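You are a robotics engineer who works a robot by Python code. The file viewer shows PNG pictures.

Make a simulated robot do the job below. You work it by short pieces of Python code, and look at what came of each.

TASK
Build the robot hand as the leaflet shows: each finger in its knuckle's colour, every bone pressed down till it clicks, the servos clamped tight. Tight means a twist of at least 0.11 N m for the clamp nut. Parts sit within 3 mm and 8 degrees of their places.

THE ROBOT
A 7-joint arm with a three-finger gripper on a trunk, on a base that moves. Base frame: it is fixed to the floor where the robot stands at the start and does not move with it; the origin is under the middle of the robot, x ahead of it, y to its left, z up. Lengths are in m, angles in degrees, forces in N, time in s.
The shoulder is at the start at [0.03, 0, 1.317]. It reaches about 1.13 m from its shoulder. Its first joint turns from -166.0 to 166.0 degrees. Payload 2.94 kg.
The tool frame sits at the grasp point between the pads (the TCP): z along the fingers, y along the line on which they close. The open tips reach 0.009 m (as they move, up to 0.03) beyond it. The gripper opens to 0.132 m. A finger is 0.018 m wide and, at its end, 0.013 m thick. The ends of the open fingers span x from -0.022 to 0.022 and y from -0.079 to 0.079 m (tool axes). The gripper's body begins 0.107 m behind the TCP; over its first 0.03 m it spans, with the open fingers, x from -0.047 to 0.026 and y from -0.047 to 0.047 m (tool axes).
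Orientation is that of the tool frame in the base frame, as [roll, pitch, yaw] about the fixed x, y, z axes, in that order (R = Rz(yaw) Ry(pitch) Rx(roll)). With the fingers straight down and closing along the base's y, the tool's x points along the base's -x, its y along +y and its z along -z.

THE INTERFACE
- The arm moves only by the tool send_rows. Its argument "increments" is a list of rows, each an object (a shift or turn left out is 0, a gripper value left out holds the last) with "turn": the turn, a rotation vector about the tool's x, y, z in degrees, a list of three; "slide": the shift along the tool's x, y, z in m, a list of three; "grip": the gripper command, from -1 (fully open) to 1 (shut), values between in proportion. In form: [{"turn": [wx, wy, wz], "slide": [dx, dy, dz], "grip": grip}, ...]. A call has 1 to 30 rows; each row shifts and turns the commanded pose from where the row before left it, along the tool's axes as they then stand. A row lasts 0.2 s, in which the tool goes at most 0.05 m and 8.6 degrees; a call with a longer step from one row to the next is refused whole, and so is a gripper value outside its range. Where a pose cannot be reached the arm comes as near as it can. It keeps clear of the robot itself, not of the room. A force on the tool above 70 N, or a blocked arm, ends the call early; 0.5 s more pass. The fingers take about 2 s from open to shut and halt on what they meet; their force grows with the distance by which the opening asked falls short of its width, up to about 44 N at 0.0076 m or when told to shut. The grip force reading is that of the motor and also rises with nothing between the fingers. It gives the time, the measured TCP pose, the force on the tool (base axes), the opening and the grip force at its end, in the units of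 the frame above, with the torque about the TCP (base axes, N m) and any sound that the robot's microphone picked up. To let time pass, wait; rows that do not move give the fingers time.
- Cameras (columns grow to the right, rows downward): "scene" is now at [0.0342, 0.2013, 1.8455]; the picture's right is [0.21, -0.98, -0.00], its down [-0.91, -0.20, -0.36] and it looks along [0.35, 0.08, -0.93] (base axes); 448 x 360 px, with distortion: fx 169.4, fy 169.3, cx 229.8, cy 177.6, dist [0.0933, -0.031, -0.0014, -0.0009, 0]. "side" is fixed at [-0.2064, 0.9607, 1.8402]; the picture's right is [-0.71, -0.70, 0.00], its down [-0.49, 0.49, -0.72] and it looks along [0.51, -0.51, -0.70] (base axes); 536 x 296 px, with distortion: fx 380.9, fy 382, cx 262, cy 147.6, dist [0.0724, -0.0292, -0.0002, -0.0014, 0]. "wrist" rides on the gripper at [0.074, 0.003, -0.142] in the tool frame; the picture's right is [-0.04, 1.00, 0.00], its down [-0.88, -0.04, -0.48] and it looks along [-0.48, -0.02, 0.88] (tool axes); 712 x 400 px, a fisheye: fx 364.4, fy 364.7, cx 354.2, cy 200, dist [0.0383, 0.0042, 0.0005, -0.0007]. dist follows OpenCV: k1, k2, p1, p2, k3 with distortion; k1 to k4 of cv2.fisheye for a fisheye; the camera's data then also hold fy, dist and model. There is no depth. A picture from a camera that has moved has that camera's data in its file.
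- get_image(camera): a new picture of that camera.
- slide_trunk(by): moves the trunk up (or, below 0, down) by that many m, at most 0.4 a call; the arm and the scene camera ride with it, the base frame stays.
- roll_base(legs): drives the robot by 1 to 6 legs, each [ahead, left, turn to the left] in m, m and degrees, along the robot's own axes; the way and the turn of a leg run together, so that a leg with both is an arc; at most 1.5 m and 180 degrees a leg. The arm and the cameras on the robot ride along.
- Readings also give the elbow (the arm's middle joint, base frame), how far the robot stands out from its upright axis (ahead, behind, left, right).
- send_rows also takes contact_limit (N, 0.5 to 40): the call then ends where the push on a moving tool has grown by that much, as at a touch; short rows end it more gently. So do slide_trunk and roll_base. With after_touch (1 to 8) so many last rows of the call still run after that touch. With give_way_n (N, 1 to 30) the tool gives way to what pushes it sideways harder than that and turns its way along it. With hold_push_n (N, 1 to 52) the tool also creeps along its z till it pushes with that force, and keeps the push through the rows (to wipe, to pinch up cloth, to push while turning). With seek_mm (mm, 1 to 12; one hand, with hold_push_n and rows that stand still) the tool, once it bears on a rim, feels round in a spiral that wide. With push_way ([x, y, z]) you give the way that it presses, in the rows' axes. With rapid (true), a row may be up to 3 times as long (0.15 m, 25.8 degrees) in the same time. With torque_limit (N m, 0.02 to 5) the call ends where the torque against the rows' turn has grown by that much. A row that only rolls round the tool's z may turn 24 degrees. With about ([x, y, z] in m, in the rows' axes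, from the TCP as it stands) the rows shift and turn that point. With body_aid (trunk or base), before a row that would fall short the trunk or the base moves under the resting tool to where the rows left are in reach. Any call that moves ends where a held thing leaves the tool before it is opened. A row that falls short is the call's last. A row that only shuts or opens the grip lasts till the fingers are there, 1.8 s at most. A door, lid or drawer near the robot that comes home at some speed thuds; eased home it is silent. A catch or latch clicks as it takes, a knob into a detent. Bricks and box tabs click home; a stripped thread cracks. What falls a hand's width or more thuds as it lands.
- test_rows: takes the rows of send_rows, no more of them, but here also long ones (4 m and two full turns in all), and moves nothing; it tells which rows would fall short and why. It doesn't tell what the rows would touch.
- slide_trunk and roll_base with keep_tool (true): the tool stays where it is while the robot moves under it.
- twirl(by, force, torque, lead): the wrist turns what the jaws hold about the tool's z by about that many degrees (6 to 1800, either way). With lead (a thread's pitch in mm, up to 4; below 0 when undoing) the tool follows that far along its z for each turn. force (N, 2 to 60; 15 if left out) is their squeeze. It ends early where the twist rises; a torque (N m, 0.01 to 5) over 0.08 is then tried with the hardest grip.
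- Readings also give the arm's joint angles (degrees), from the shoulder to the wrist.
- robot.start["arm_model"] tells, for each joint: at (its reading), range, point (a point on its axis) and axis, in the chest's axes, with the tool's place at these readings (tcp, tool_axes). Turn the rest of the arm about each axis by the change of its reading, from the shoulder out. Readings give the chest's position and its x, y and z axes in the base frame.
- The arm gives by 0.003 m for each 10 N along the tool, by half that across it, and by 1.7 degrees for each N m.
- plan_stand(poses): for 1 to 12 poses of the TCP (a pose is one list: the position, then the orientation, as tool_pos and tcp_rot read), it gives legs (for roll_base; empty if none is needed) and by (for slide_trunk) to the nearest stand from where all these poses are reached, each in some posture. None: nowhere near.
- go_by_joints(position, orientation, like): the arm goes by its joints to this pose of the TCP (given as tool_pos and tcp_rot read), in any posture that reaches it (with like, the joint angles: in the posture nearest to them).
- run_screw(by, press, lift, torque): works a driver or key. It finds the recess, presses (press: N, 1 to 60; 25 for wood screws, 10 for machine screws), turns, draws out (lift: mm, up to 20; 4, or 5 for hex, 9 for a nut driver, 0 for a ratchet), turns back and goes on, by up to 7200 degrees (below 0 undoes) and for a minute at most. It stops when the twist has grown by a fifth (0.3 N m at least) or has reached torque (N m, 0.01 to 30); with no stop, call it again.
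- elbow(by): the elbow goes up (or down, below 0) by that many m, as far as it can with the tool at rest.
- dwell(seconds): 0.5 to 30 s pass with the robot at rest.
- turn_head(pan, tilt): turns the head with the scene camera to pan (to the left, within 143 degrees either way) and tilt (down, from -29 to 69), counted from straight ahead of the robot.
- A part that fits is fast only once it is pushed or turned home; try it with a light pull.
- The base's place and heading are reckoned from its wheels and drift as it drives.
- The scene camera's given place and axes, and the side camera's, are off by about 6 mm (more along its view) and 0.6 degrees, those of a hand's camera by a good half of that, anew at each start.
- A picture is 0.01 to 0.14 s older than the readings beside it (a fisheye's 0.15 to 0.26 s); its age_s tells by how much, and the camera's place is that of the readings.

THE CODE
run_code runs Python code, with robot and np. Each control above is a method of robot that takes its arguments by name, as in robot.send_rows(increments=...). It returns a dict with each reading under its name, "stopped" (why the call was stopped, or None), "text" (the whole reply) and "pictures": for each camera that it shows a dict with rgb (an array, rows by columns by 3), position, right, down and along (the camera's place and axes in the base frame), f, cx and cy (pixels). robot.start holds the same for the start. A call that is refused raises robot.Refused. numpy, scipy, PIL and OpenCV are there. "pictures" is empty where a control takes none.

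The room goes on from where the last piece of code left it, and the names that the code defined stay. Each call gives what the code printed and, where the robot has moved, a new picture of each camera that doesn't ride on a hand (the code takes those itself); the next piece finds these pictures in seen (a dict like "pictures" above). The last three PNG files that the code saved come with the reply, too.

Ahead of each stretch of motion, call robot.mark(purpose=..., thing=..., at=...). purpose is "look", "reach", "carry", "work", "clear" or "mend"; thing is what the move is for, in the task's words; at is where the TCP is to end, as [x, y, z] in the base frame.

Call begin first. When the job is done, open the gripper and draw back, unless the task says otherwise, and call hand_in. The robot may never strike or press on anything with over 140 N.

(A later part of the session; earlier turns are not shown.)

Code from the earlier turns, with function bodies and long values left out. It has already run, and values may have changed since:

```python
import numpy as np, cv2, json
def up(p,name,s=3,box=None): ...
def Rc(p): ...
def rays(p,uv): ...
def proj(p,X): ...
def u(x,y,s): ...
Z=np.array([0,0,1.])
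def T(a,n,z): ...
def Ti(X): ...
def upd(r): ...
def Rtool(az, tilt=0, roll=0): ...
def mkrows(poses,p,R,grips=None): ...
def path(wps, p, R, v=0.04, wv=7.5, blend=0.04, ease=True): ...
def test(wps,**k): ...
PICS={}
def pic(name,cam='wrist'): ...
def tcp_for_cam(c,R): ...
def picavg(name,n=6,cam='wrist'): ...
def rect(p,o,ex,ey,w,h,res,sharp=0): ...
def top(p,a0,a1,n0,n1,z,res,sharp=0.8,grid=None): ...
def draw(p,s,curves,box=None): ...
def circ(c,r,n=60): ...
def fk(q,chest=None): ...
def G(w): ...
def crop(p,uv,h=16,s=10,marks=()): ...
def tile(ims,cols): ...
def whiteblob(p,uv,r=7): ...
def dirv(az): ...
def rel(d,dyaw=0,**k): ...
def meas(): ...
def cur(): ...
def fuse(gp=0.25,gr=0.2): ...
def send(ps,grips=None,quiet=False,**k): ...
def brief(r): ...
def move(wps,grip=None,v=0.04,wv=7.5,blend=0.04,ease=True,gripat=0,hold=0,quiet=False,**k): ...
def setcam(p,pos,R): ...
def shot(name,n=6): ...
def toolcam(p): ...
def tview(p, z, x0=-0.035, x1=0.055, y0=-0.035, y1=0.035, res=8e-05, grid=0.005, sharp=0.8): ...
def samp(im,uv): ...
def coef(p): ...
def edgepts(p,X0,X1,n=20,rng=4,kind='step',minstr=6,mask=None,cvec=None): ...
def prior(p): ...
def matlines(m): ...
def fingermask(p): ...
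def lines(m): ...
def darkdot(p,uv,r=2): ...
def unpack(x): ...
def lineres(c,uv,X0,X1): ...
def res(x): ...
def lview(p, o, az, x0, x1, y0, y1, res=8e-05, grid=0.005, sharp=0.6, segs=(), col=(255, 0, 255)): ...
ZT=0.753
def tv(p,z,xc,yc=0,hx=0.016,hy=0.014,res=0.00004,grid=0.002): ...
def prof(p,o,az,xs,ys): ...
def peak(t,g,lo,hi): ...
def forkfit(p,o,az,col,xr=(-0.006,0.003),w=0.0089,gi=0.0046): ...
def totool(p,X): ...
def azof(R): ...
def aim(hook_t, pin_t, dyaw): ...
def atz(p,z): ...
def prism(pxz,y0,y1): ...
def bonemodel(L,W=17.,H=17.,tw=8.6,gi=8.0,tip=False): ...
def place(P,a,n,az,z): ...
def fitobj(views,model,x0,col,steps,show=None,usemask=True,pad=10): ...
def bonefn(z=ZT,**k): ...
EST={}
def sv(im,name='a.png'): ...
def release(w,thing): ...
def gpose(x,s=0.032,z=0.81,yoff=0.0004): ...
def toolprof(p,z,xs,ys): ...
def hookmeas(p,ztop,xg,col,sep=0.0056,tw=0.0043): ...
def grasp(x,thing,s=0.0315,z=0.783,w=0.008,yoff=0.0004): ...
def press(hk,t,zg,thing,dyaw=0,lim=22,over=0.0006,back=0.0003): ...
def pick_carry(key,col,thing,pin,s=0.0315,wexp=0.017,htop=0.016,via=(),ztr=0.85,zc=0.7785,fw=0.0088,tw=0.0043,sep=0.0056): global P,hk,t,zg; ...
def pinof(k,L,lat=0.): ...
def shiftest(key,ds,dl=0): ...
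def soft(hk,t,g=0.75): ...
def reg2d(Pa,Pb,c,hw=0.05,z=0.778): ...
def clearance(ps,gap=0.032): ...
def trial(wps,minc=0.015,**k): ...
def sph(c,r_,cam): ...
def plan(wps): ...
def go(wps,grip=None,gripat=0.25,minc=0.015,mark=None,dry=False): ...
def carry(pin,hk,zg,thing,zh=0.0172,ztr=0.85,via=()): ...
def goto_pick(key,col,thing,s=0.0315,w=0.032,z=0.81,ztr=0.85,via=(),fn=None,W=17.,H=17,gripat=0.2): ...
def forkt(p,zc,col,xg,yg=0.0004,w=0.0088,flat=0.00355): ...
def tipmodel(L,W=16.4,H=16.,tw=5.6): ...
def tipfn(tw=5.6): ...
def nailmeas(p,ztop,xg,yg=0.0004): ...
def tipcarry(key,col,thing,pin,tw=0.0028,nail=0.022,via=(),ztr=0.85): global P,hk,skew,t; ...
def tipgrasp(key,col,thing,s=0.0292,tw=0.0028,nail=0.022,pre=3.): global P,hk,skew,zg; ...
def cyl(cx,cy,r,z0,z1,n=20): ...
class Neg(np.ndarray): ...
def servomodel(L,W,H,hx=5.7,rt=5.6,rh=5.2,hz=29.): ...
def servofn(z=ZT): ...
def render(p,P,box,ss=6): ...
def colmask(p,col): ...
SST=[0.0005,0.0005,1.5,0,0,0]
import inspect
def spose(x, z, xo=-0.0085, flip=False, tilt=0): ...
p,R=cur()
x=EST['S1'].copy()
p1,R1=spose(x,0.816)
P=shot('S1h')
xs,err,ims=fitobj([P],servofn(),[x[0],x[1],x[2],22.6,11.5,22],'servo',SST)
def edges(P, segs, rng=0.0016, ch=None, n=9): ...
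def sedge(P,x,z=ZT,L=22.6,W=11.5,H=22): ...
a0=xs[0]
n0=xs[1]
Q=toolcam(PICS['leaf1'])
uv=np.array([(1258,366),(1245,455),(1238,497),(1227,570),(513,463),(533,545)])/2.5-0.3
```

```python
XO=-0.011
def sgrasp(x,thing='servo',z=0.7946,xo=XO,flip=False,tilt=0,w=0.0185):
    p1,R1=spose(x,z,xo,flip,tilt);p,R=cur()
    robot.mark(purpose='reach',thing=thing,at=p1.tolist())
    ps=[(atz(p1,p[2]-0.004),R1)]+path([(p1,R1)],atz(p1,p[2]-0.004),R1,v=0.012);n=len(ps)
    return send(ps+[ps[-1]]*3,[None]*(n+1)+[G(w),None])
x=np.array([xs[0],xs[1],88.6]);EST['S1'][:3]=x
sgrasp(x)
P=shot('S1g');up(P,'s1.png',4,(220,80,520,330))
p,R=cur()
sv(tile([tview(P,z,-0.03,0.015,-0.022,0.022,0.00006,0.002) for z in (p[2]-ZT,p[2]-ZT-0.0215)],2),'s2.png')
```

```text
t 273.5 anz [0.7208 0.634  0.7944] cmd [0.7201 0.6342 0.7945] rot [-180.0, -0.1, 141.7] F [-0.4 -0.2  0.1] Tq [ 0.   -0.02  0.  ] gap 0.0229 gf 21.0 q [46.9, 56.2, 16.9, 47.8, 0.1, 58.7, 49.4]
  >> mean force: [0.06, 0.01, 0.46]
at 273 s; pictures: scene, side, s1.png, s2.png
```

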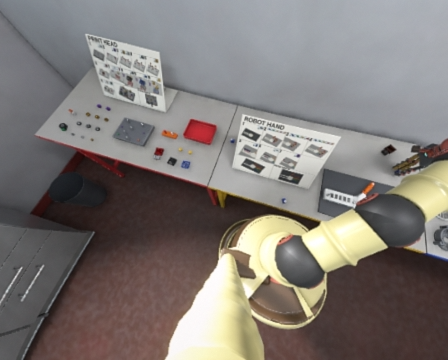

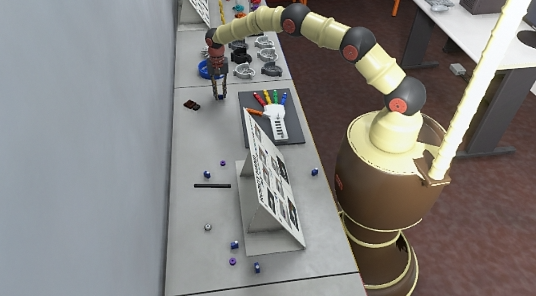

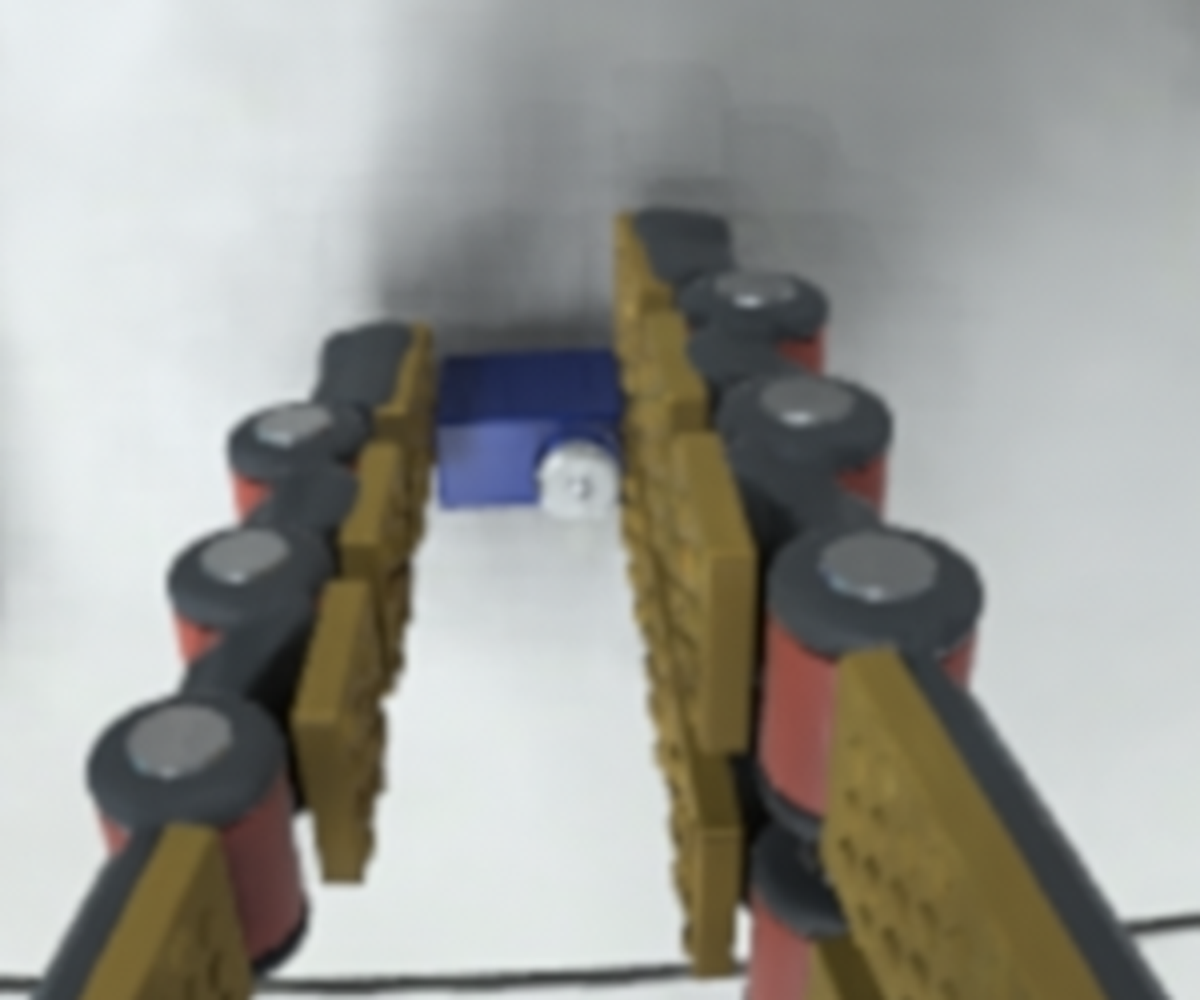

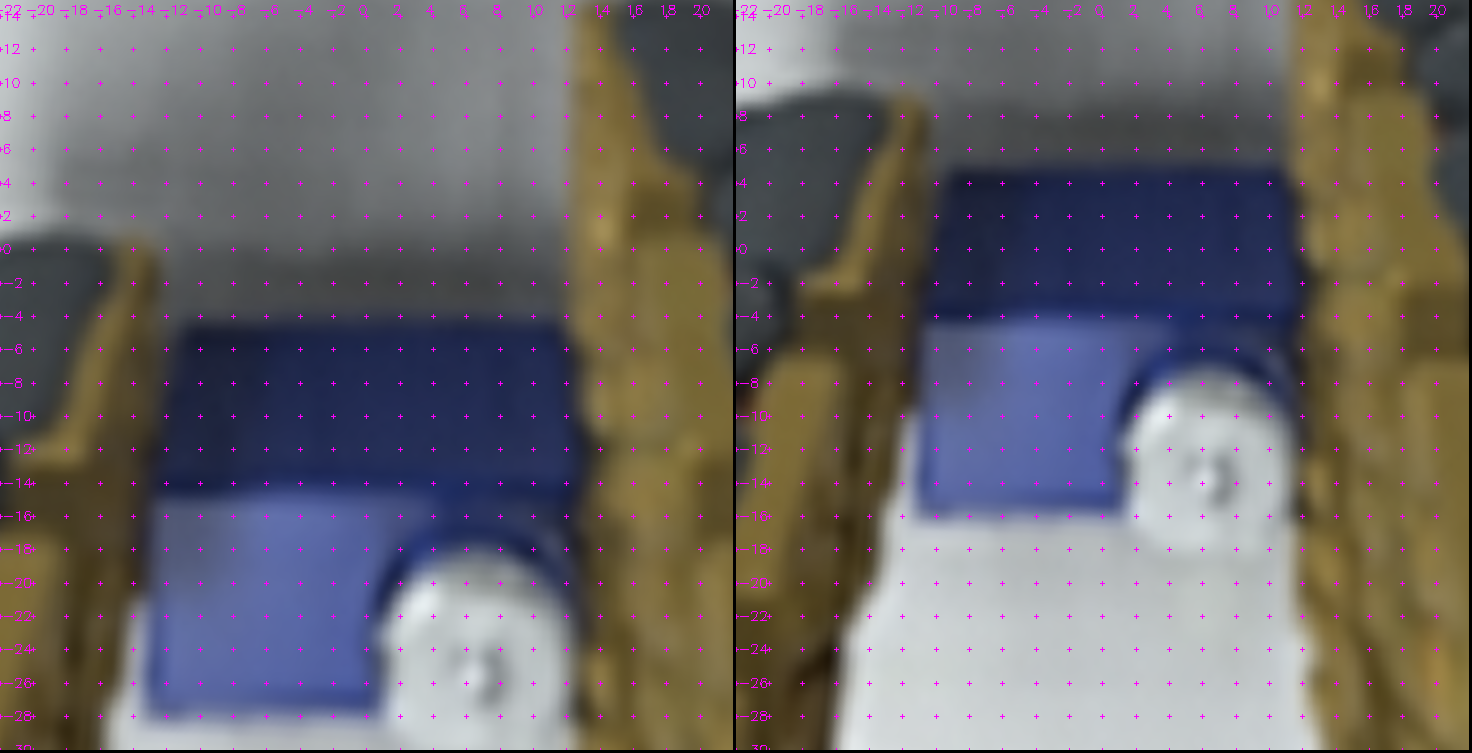

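```python
PK0=np.array([0.4524+0.0045,0.403-0.001]);PAZ=-0.7;PITCH=0.0192;ZF=0.7785
def pocket(i): # i=+2 nearest the palm ... -2 at the elbow end
    return T(PK0[0],PK0[1],ZF)+dirv(PAZ)*PITCH*i
p,R=cur();R1=Rtool(PAZ-1.0)
p1=pocket(2)+Z*0.004-R1.apply([-0.0102,0.0004,0.0415])
go([(atz(p,0.875),R),(atz(p1,0.885),R1),(p1,R1)],mark=dict(purpose='carry',thing='servo',at=p1.tolist()))
P=shot('S1k');up(P,'s1.png',2.5)
p,R=cur()
sv(tile([tview(P,z,-0.03,0.06,-0.024,0.024,0.00006,0.002) for z in (p[2]-ZF,0.0415)],2),'s2.png')
```

```text
15  every row is in reach {'leaflet': (0.119, 'cam', [0.49, 0.4, 0.82]), 'wall': (0.188, 'finger', [0.72, 0.63, 0.81]), 'reach': 0.791}
t 276.5 anz [0.4847 0.4014 0.8255] cmd [0.485  0.4014 0.8244] rot [179.8, -0.1, 141.3] F [-1.3 -1.   0.3] Tq [-0.   -0.01  0.04] gap 0.0229 gf 21.0 q [44.6, 7.5, 40.4, 103.0, 0.6, 28.9, 51.7]
  >> mean force: [0.29, 0.28, -0.44]
at 277 s; pictures: scene, side, s1.png, s2.png
```

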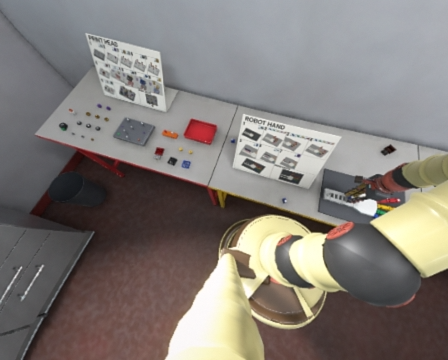

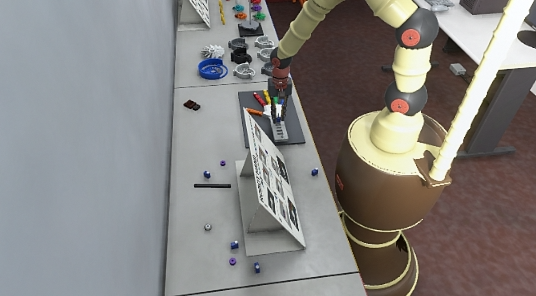

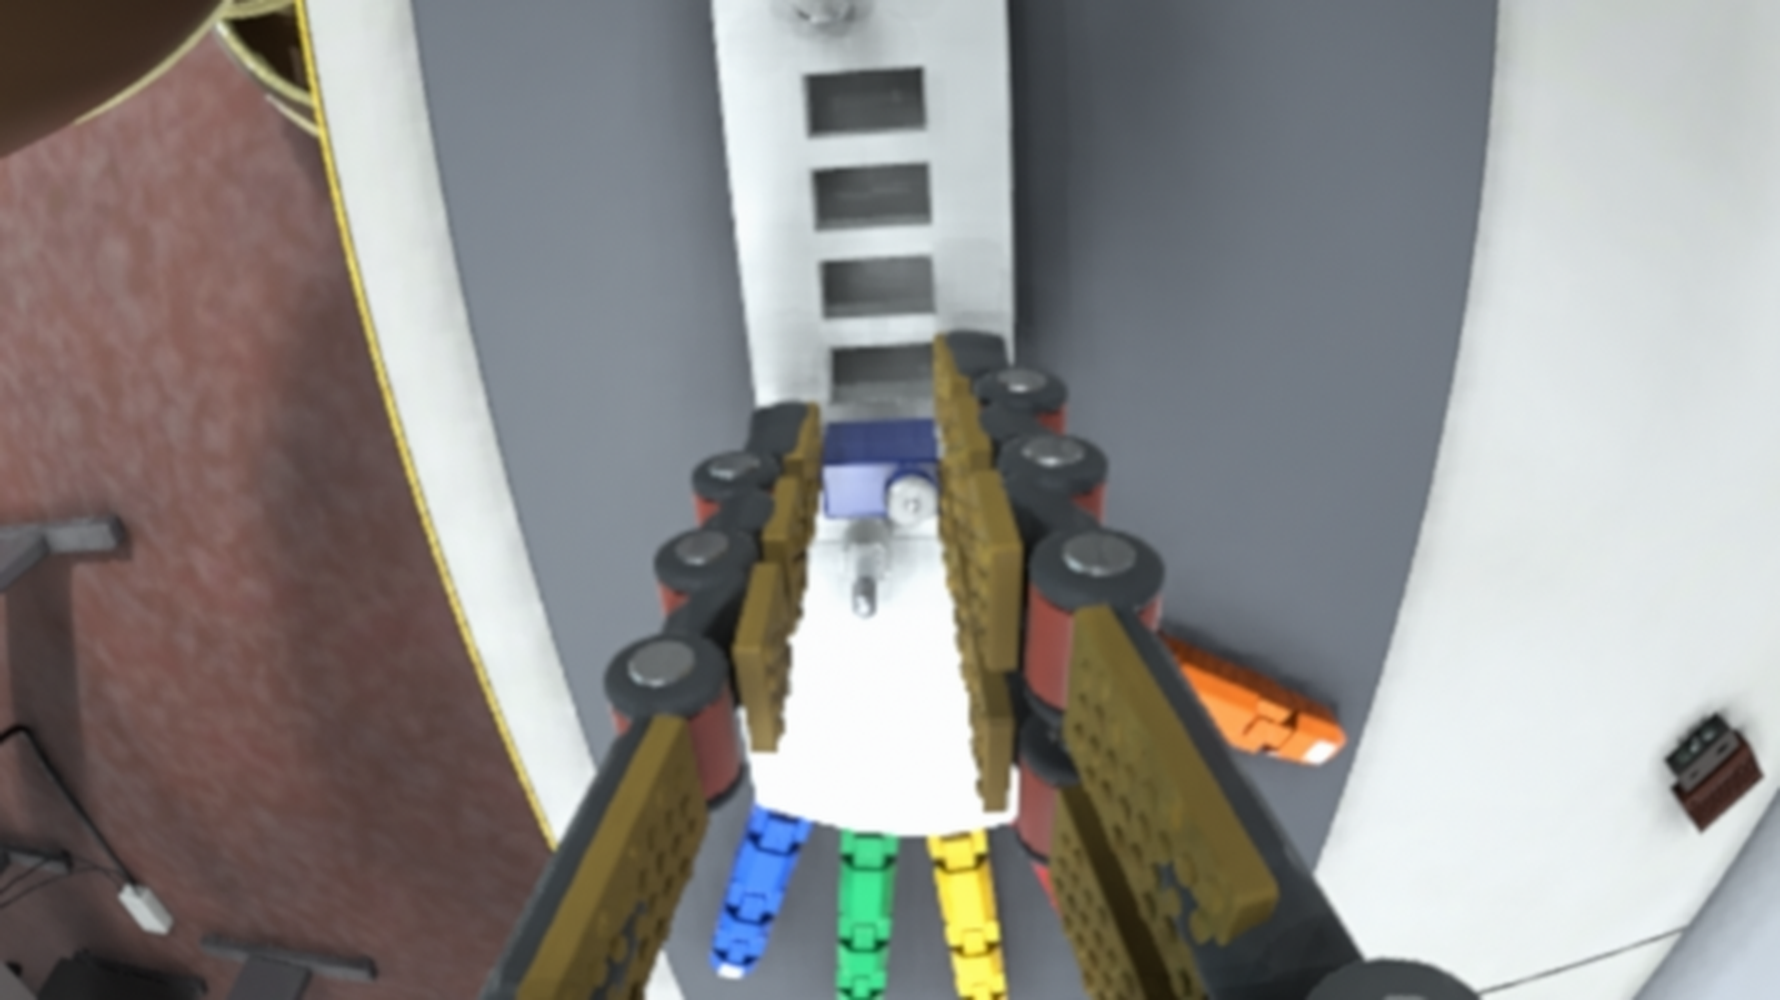

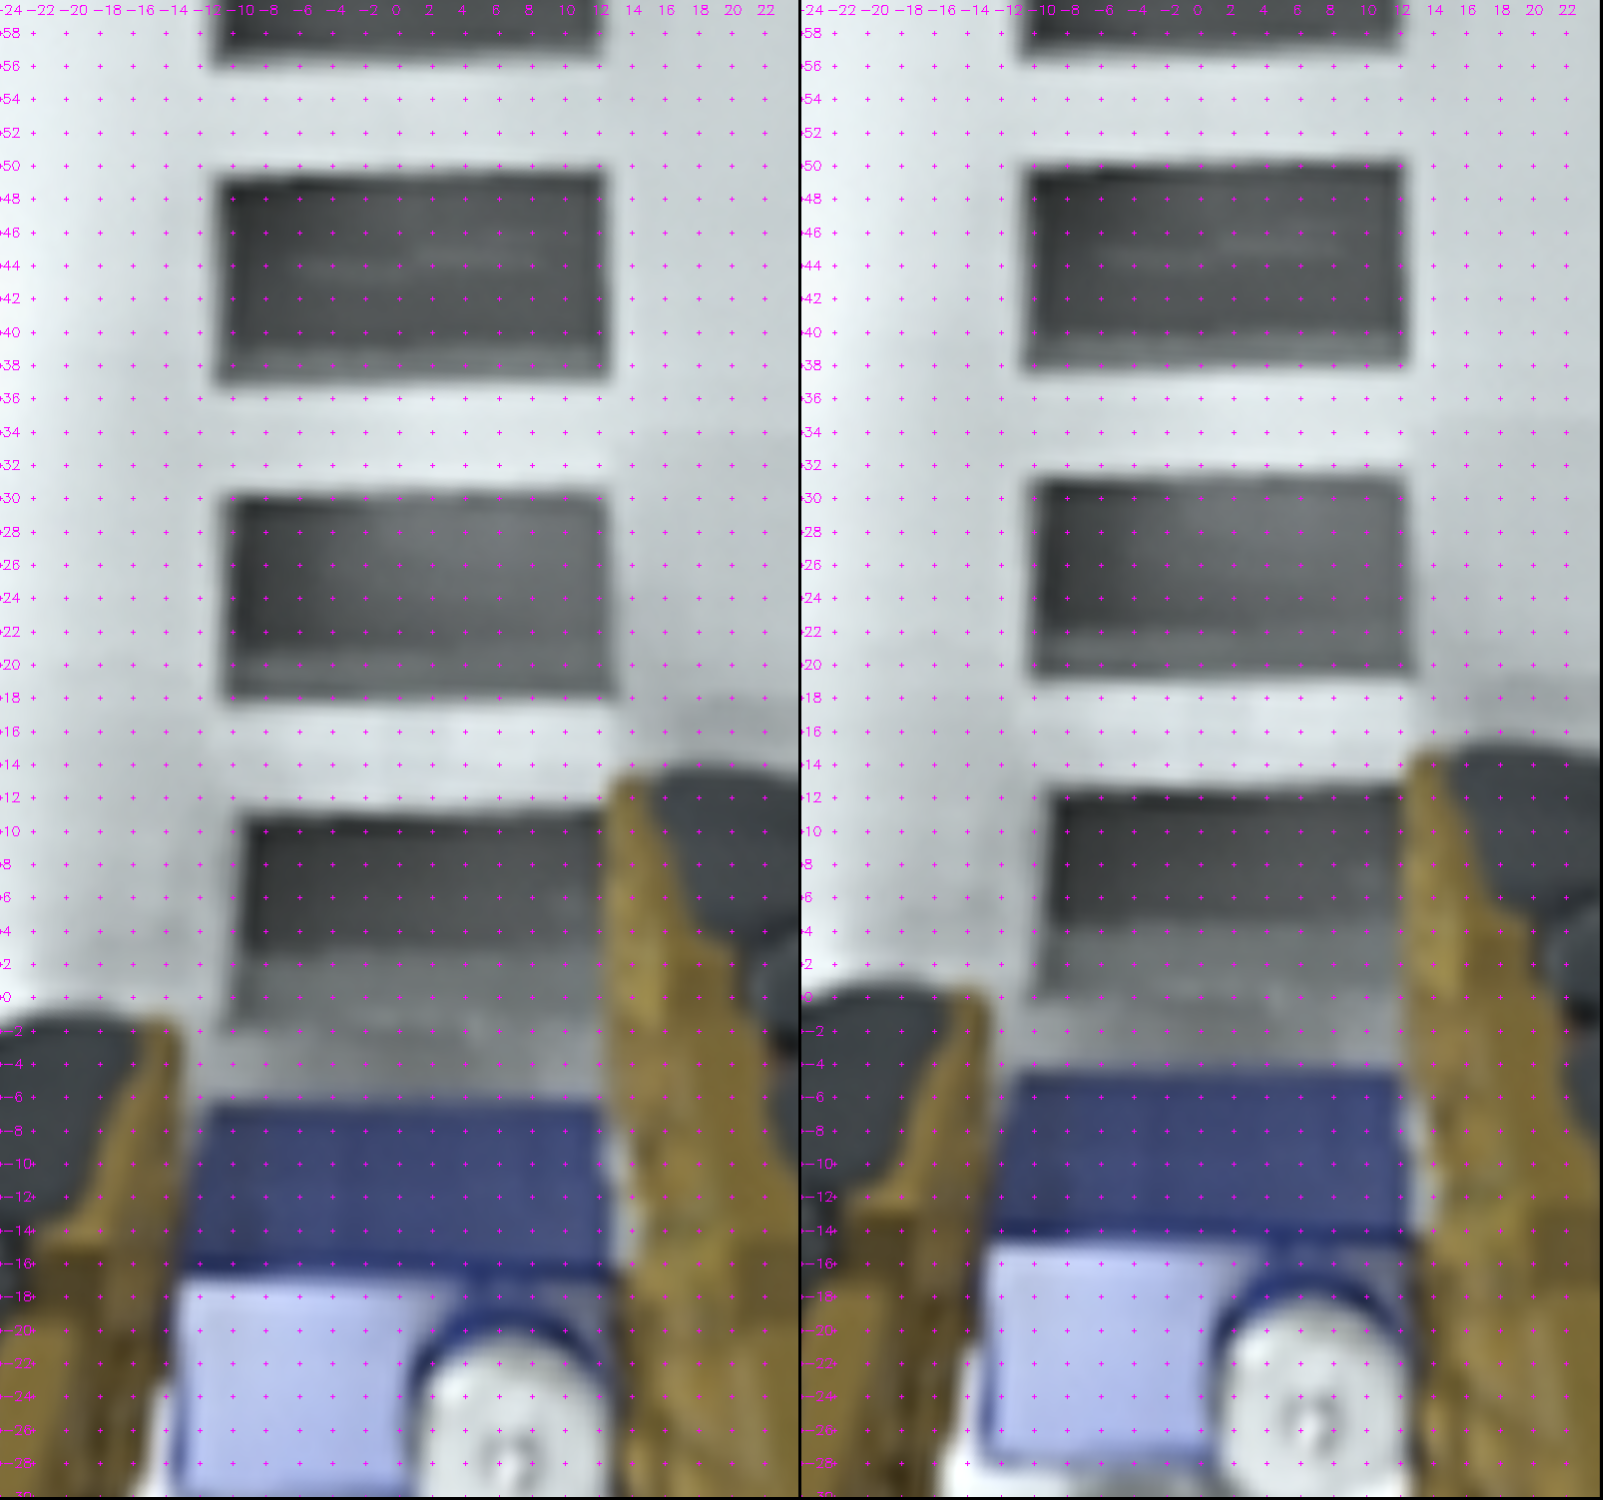

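```python
EX,EY,EZ=np.eye(3)
def rowfit(P,zt,c0,ks,yaw0=0.,rng=0.0018,verb=True):
    # pocket row in the tool frame; c0 = (x,y) guess of the target pocket, ks = visible pockets counted toward the camera
    Q=toolcam(P);c=np.array(c0,float);yaw=np.radians(yaw0);pitch=PITCH;w=0.0127;l=0.0236
    for it in range(3):
        u=np.array([np.cos(yaw),np.sin(yaw),0]);v=np.array([-np.sin(yaw),np.cos(yaw),0]);o=np.array([c[0],c[1],zt]);Aq=[];b=[]
        for k in ks:
            m=o+u*pitch*k;ys=np.linspace(-0.008,0.008,9);xs_=np.linspace(-0.004,0.004,9)
            for sg in(1,-1):
                if k>1 or sg>0:
                    e=edges(Q,[(m+sg*u*w/2+v*ys[0],m+sg*u*w/2+v*ys[-1],u,sg)],rng)[0]
                    for y_,d in zip(ys,e): Aq.append([1,0,-y_,k,sg/2,0]);b.append(d)
                if k>1:
                    e=edges(Q,[(m+sg*v*l/2+u*xs_[0],m+sg*v*l/2+u*xs_[-1],v,sg)],rng)[0]
                    for x_,d in zip(xs_,e): Aq.append([0,1,x_+pitch*k,0,0,sg/2]);b.append(d)
        Aq=np.array(Aq);b=np.array(b);reg=np.diag([0,0,0,0.3,0.3,0.3]);s=np.linalg.solve(Aq.T@Aq+reg+1e-12*np.eye(6),Aq.T@b)
        c+=(s[0]*u+s[1]*v)[:2];yaw+=s[2];pitch+=s[3];w+=s[4];l+=s[5]
    if verb: print('pocket',(c*1e3).round(2),'yaw',round(np.degrees(yaw),2),'pitch %.2f w %.2f l %.2f rms %.2f'%(pitch*1e3,w*1e3,l*1e3,1e3*np.std(b-Aq@s)))
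    return c,np.degrees(yaw)
def heldservo(P,zb,x0=-0.0044,H=0.0215):
    Q=toolcam(P);ys=np.linspace(-0.008,0.008,9);ch=[0.5,0.5,0]
    e=x0+edges(Q,[(np.array([x0,ys[0],zb]),np.array([x0,ys[-1],zb]),EX,1)],0.002,ch)[0];k=np.polyfit(ys,e,1)
    y2=np.linspace(-0.009,0.,9);e2=x0+edges(Q,[(np.array([x0,y2[0],zb-H]),np.array([x0,y2[-1],zb-H]),EX,-1)],0.002,ch)[0];k2=np.polyfit(y2,e2,1)
    y3=np.linspace(-0.009,0.,9);x3=x0-0.0118;e3=x3+edges(Q,[(np.array([x3,y3[0],zb-H]),np.array([x3,y3[-1],zb-H]),EX,-1)],0.002,[1,0.5,-1])[0];k3=np.polyfit(y3,e3,1)
    L=edges(Q,[(np.array([k[1],-0.011,zb-0.001]),np.array([k[1],-0.011,zb-0.006]),EY,-1),(np.array([k[1],0.012,zb-0.001]),np.array([k[1],0.012,zb-0.006]),EY,1)],0.002,[1,0,-0.5])
    print('bottom edge x %.2f yaw %.2f | top edge %.2f yaw %.2f | far top %.2f yaw %.2f | ends'%(k[1]*1e3,-np.degrees(k[0]),k2[1]*1e3,-np.degrees(k2[0]),k3[1]*1e3,-np.degrees(k3[0])),(L[0]*1e3-11).round(1),(L[1]*1e3+12).round(1))
    return k[1],-np.degrees(k[0])
p,R=cur()
for dz in(0,0.001):
    c,yw=rowfit(P,p[2]-ZF+dz,(-0.0142,0.0018),[1,2,3,4],-1)
heldservo(P,0.0415);heldservo(PICS['S1g'],0.0415)
```

```text
pocket [-14.36   1.75] yaw -0.96 pitch 19.23 w 12.65 l 23.37 rms 0.16
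pocket [-14.83   1.73] yaw -0.96 pitch 19.33 w 12.72 l 23.49 rms 0.16
bottom edge x -4.37 yaw -0.99 | top edge -4.36 yaw -0.01 | far top -16.26 yaw -0.83 | ends [-11.1 -11.  -11.1 -11.1 -11.2 -11.3 -11.3 -11.3 -11.3] [12.  11.9 11.9 11.9 11.9 11.9 11.9 11.9 11.8]
bottom edge x -4.22 yaw -1.31 | top edge -4.02 yaw -2.80 | far top -15.72 yaw -2.20 | ends [-11.2 -11.2 -11.2 -11.5 -11.5 -11.4 -11.4 -11.5 -11.6] [12.1 12.2 12.2 12.3 12.4 12.5 12.5 12.6 12.6]
at 277 s; pictures: none, as the robot has not moved
```

```python
p,R=cur()
p1=p+R.apply([-0.0043*0.88,0.00135*0.8,0.0025])
robot.mark(purpose='carry',thing='servo',at=(p1-Z*0.0135).tolist())
send([(p1,R)]*3)
P=shot('S1k2');p,R=cur()
c,yw=rowfit(P,p[2]-ZF+0.0005,(-0.0106,0.0006),[1,2,3,4],-1)
heldservo(P,0.0415)
sv(tview(P,0.0415,-0.03,0.04,-0.024,0.024,0.00006,0.002),'s2.png')
```

```text
t 277.2 anz [0.4877 0.4025 0.8235] cmd [0.4885 0.4024 0.8223] rot [179.8, -0.2, 141.3] F [ 0.8 -0.3  0.4] Tq [-0.01  0.02 -0.01] gap 0.0229 gf 20.9 q [44.9, 8.1, 40.4, 102.4, 0.6, 28.8, 51.4]
  >> mean force: [-0.02, 0.05, -0.72]
pocket [-10.98  -0.16] yaw -1.09 pitch 19.38 w 12.77 l 23.60 rms 0.17
bottom edge x -3.71 yaw -5.52 | top edge -4.38 yaw 0.12 | far top -16.40 yaw -1.82 | ends [-10.8 -10.8 -10.8 -10.7 -10.7 -10.8 -10.9 -11.  -11.2] [11.2 12.4 12.2 12.2 12.2 12.3 12.4 12.4 12.4]
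at 277 s; pictures: scene, side, s2.png
```

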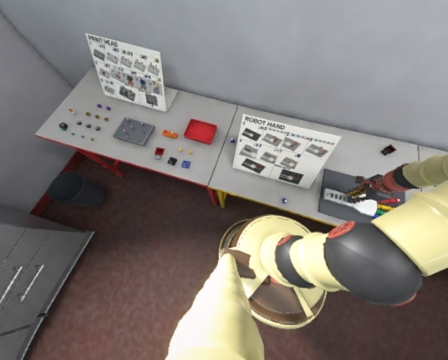

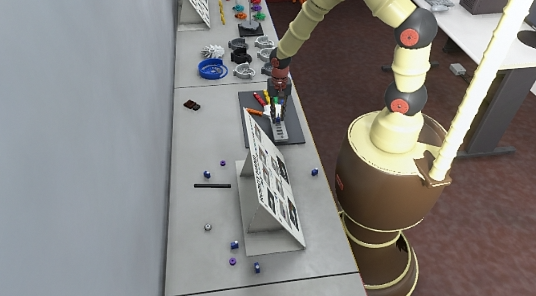

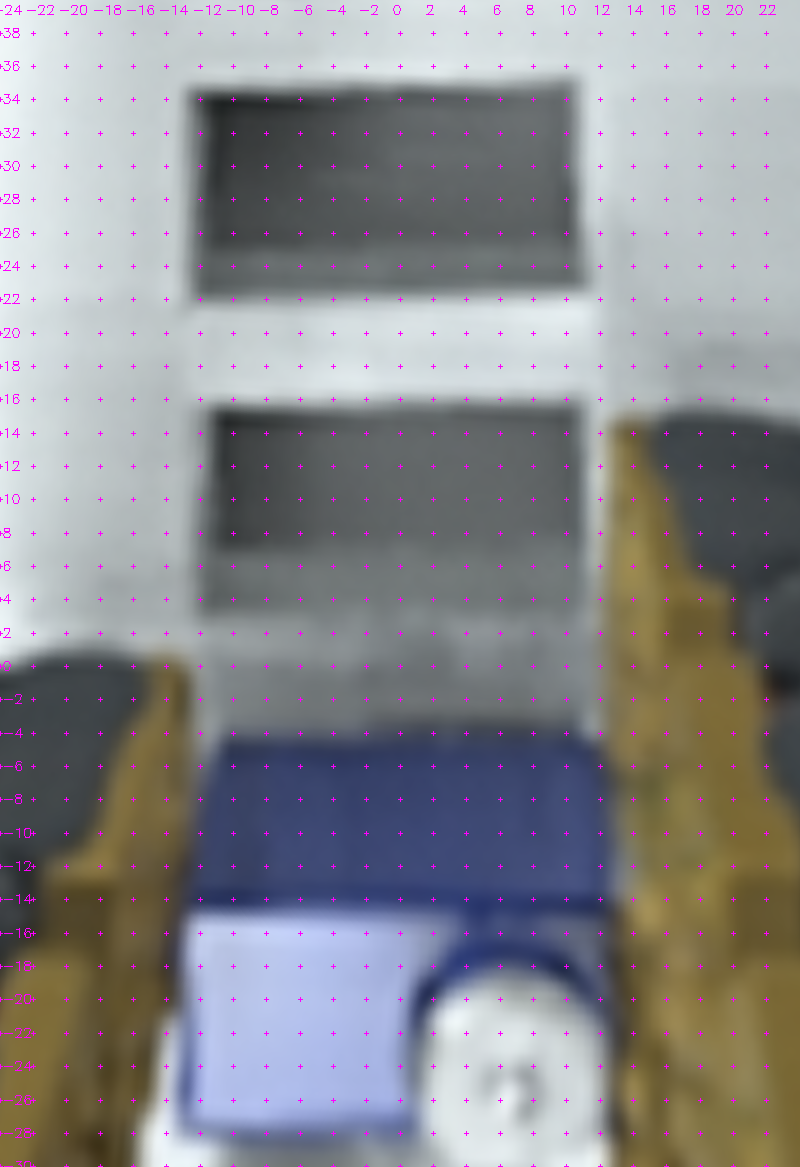

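```python
p,R=cur()
p1=p+R.apply([-0.0001,-0.0004,0.0])
ps=[(p1,R)]+[(p1-Z*d,R) for d in (0.001,0.002,0.003,0.005,0.008,0.011,0.013,0.015,0.016)]
r=send(ps,contact_limit=4)
P=shot('S1q');p,R=cur()
c,yw=rowfit(P,p[2]-ZF,(-0.0104,0.0004),[1,2,3,4],-1)
up(P,'s1.png',4,(220,0,520,280))
```

```text
t 279.5 anz [0.4891 0.4013 0.8111] cmd [0.4886 0.402  0.8111] rot [179.7, -0.2, 141.3] F [-0.4  1.4 -0.7] Tq [0.06 0.01 0.02] gap 0.0229 gf 21.0 q [45.0, 9.1, 41.1, 102.0, 0.8, 27.4, 51.1]
  >> stopped in row 9: the force on the tool changed by as much as was asked; the commanded pose now lies on the row's line, as far along as the tool got
pocket [-10.76   0.65] yaw -0.99 pitch 19.39 w 12.79 l 23.60 rms 0.20
at 279 s; pictures: scene, side, s1.png
```

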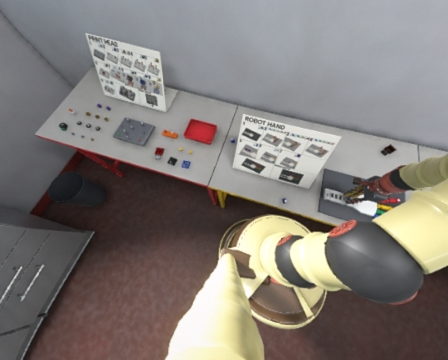

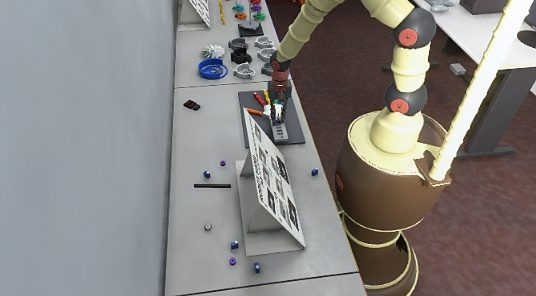

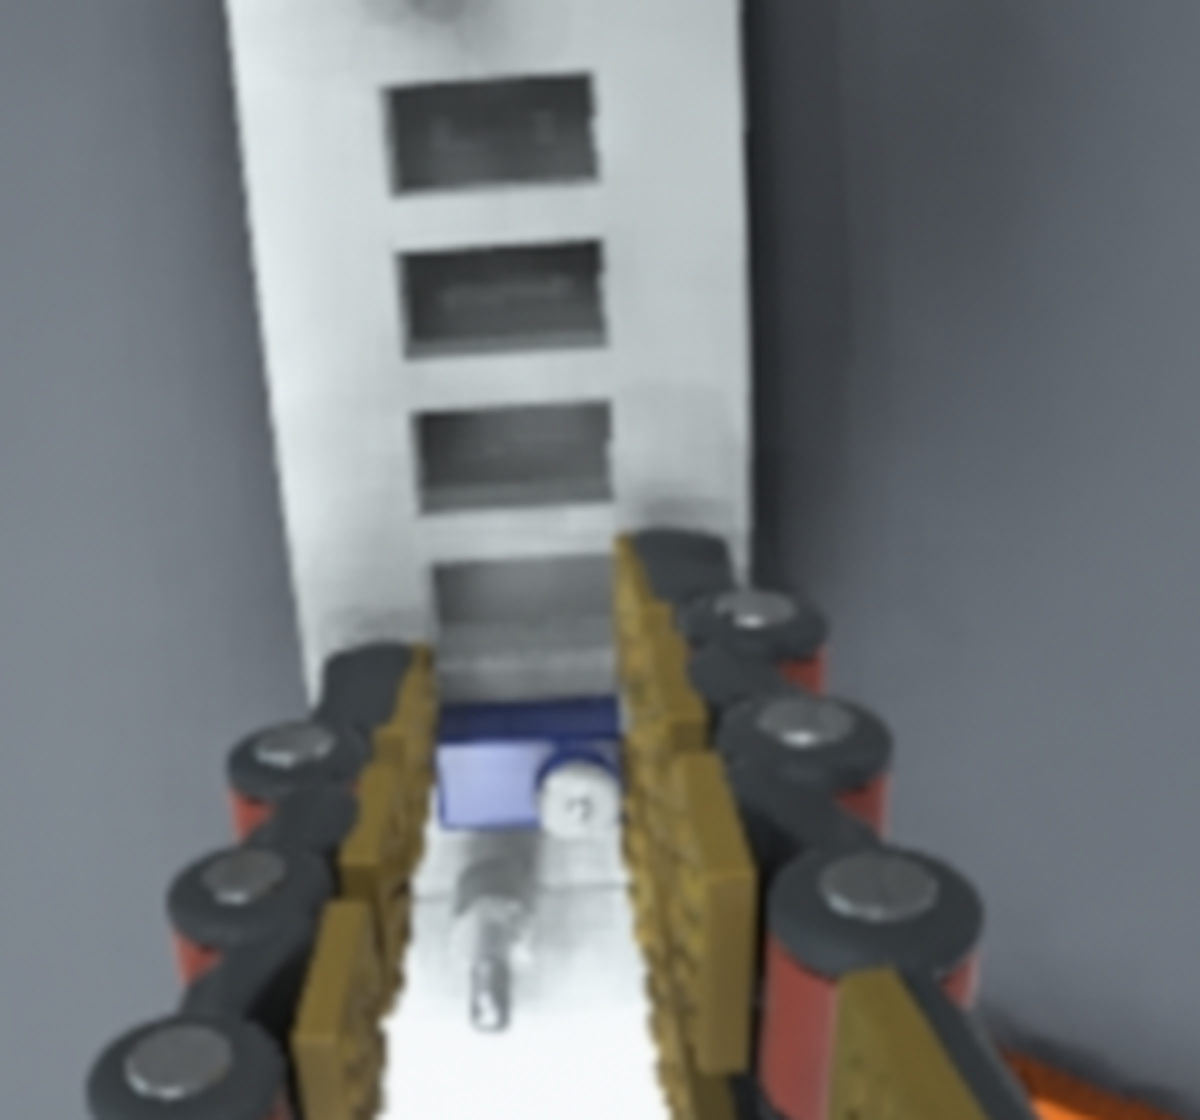

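```python
PKW={2:cur()[0]+cur()[1].apply([-0.0104,0.0005,0])}
print(Ti(PKW[2]))
release(0.029,'servo')
p,R=cur()
x=np.array([0.244,0.7125,226]);p1,R1=spose(x,0.816,XO)
wps=[(atz(p,0.875),R),(T(0.44,0.66,0.88),Rtool(75)),(atz(p1,0.865),R1),(p1,R1)]
go(wps,grip=G(0.036),gripat=0.3,mark=dict(purpose='reach',thing='servo',at=p1.tolist()))
P=shot('S2h');up(P,'s1.png',2.5)
xs,err,ims=fitobj([P],servofn(),[x[0],x[1],x[2],23,11.9,21.5],'servo',SST);print(xs,err);sv(ims[0],'s2.png')
for o in sedge(P,xs,ZT,23,11.9,21.5): print((o*1e3).round(2))
```

```text
[0.499  0.4022 0.8111]
24  every row is in reach {'leaflet': (0.043, 'cam', [0.32, 0.69, 0.87]), 'wall': (0.115, 'hand', [0.25, 0.71, 0.83]), 'reach': 0.668}
t 286.0 anz [0.2547 0.7052 0.8172] cmd [0.2528 0.7052 0.8163] rot [-179.9, 0.1, -81.2] F [-0.3  0.3  0.9] Tq [-0.02 -0.01 -0.01] gap 0.036 gf 0.0 q [10.5, 32.7, 29.2, 73.0, 0.0, 44.6, -51.4]
  >> mean force: [0.2, 0.05, -0.09]
[  0.2433   0.7144 226.3408  23.      11.9     21.5   ] 0.05362699836862734
[-0.19 -0.19 -0.18 -0.09  0.19  0.17  0.05  0.03 -0.08]
[-1.53  1.08 -0.18 -0.17  0.23  1.6   0.76  1.6   1.4 ]
[ 0.1   0.06  0.03 -0.02 -0.04  0.05  0.28  0.22  0.41]
[-0.27 -0.17 -0.17 -0.12 -0.04  0.09  0.11  0.18  0.16]
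[ 0.36 -0.05 -0.13 -0.07  0.01  0.    0.13  0.17  0.2 ]
[ 0.13  0.04 -0.01 -0.03 -0.05 -0.1  -0.11 -0.1  -0.05]
at 286 s; pictures: scene, side, s1.png, s2.png
```

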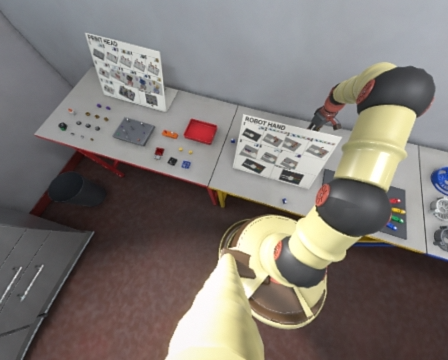

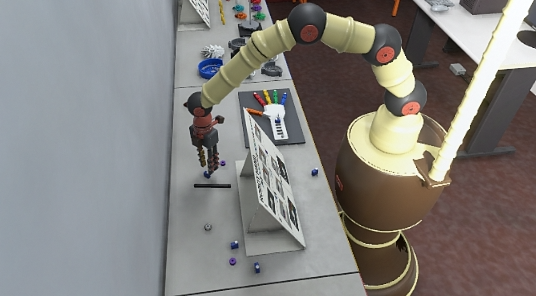

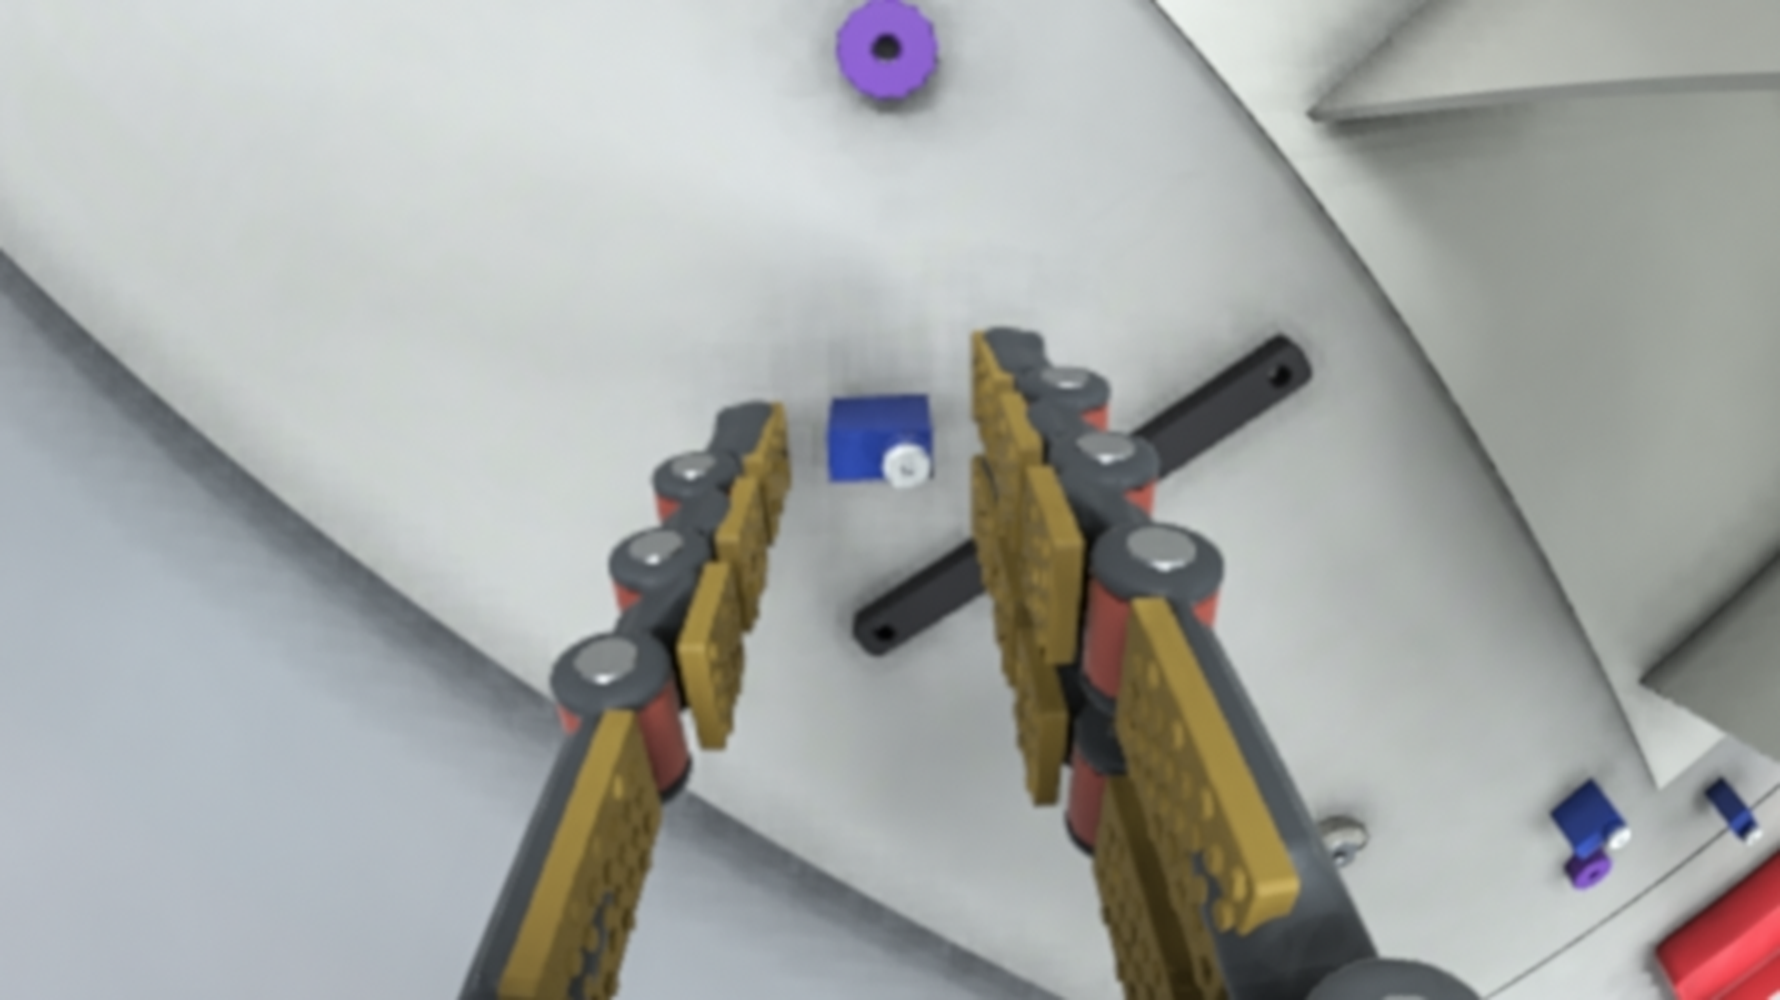

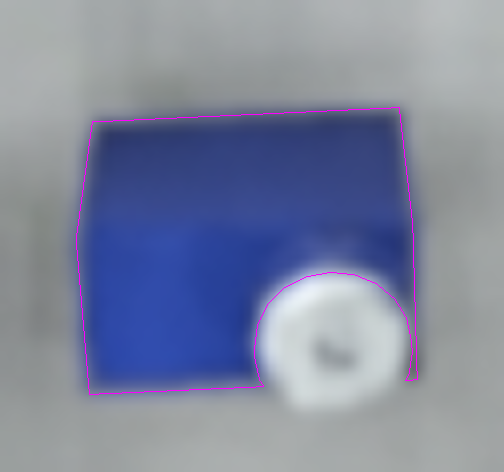

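```python
x=np.array([xs[0],xs[1],226.8]);EST['S2'][:3]=x
sgrasp(x,xo=-0.0115)
P=shot('S2g');p,R=cur();heldservo(P,0.0415,-0.0052)
sv(tile([tview(P,z,-0.03,0.015,-0.022,0.022,0.00006,0.002) for z in (p[2]-ZT,p[2]-ZT-0.0215)],2),'s2.png')
```

```text
t 288.5 anz [0.2538 0.7076 0.7951] cmd [0.2524 0.707  0.7947] rot [-179.8, 0.0, -80.3] F [-0.1  0.7 -0.8] Tq [ 0.    0.   -0.01] gap 0.0226 gf 21.0 q [10.4, 34.7, 29.7, 72.1, 0.0, 43.2, -52.0]
  >> mean force: [0.0, 0.11, 0.1]
bottom edge x -6.70 yaw 1.92 | top edge -7.00 yaw 12.27 | far top -18.48 yaw 1.83 | ends [-11.4 -11.4 -11.3 -11.3 -11.3 -11.4 -11.5 -11.5 -11.5] [12.2 12.2 12.3 12.4 12.5 12.5 12.5 12.5 12.5]
at 289 s; pictures: scene, side, s2.png
```

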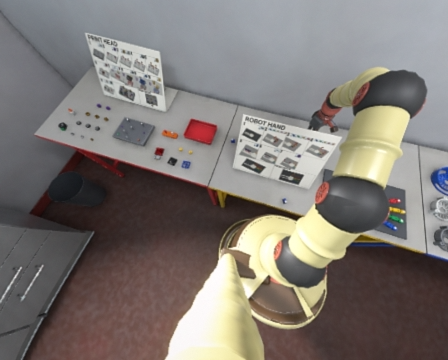

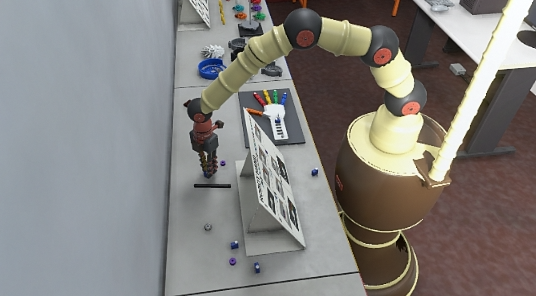

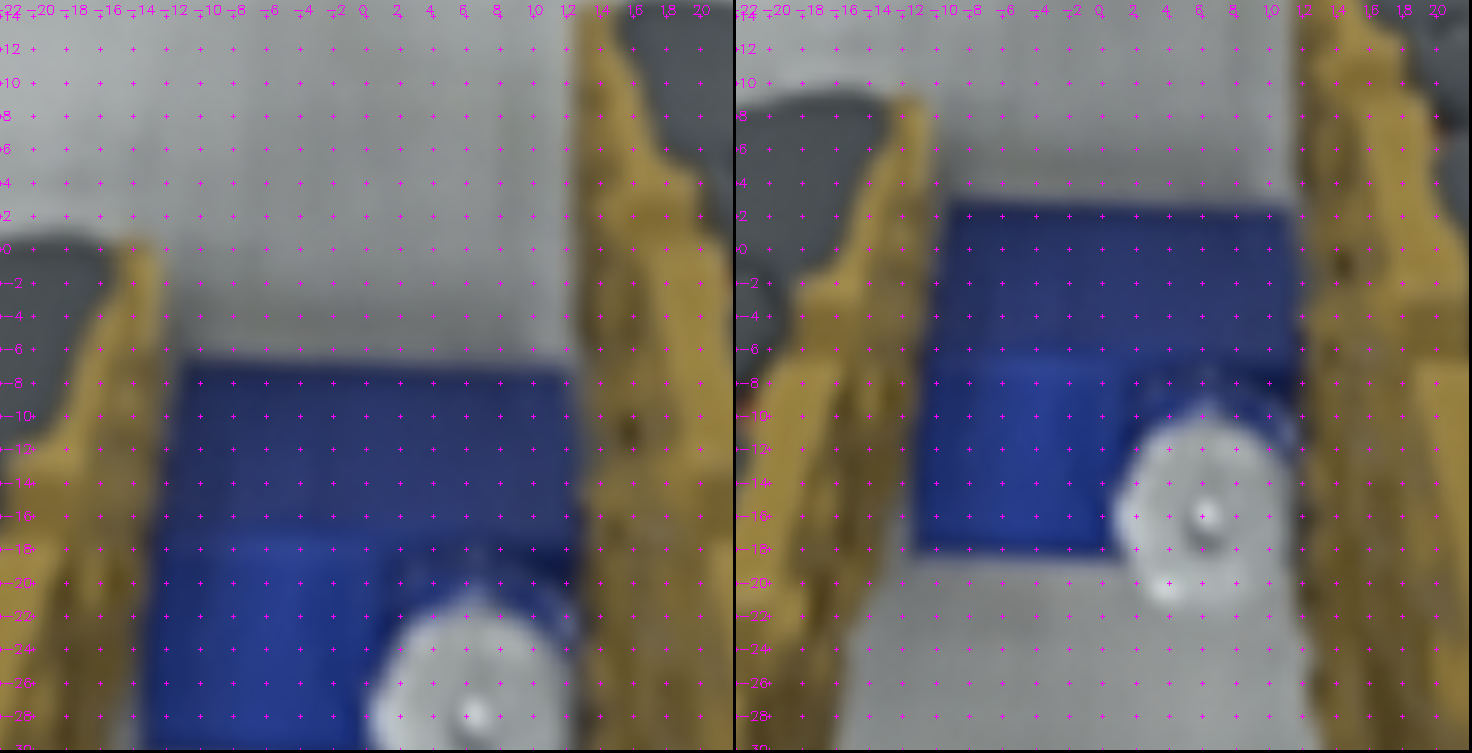

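```python
PK0=Ti(PKW[2]-dirv(PAZ)*2*0.01925)[:2];PITCH=0.01925
p,R=cur();R1=Rtool(PAZ+1.9)
p1=pocket(1)+Z*0.004-R1.apply([-0.0126-0.0005,0.0005,0.0415])
wps=[(atz(p,0.865),R),(T(0.44,0.66,0.88),Rtool(75)),(atz(p1,0.88),R1),(p1,R1)]
go(wps,mark=dict(purpose='carry',thing='servo',at=p1.tolist()))
P=shot('S2k');p,R=cur()
c,yw=rowfit(P,p[2]-ZF,(-0.013,0.0005),[1,2,3],1.9,0.003)
c,yw=rowfit(P,p[2]-ZF,c,[1,2,3],yw)
heldservo(P,0.0415,-0.0067)
sv(tview(P,p[2]-ZF,-0.045,0.06,-0.024,0.024,0.00008,0.002),'s2.png');up(P,'s1.png',4,(220,0,520,280))
```

```text
25  every row is in reach {'leaflet': (0.045, 'cam', [0.32, 0.69, 0.87]), 'wall': (0.114, 'hand', [0.25, 0.71, 0.81]), 'reach': 0.668}
t 293.6 anz [0.467  0.4014 0.8221] cmd [0.4668 0.4016 0.8235] rot [-180.0, -0.1, 144.1] F [0.7 0.1 0.1] Tq [0.01 0.02 0.  ] gap 0.0226 gf 20.7 q [42.7, 6.4, 41.3, 104.1, 0.0, 28.1, 51.1]
  >> mean force: [-0.06, -0.11, -0.51]
pocket [-13.53   1.63] yaw 1.74 pitch 19.39 w 12.92 l 23.44 rms 0.11
pocket [-13.53   1.63] yaw 1.74 pitch 19.39 w 12.92 l 23.44 rms 0.11
bottom edge x -6.70 yaw 2.19 | top edge -6.54 yaw -0.43 | far top -18.85 yaw 2.49 | ends [-11.  -11.  -10.9 -10.9 -10.9 -10.8 -10.8 -10.8 -10.8] [12.1 12.  11.9 12.  12.1 12.2 12.3 12.2 12.2]
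at 294 s; pictures: scene, side, s2.png, s1.png
```

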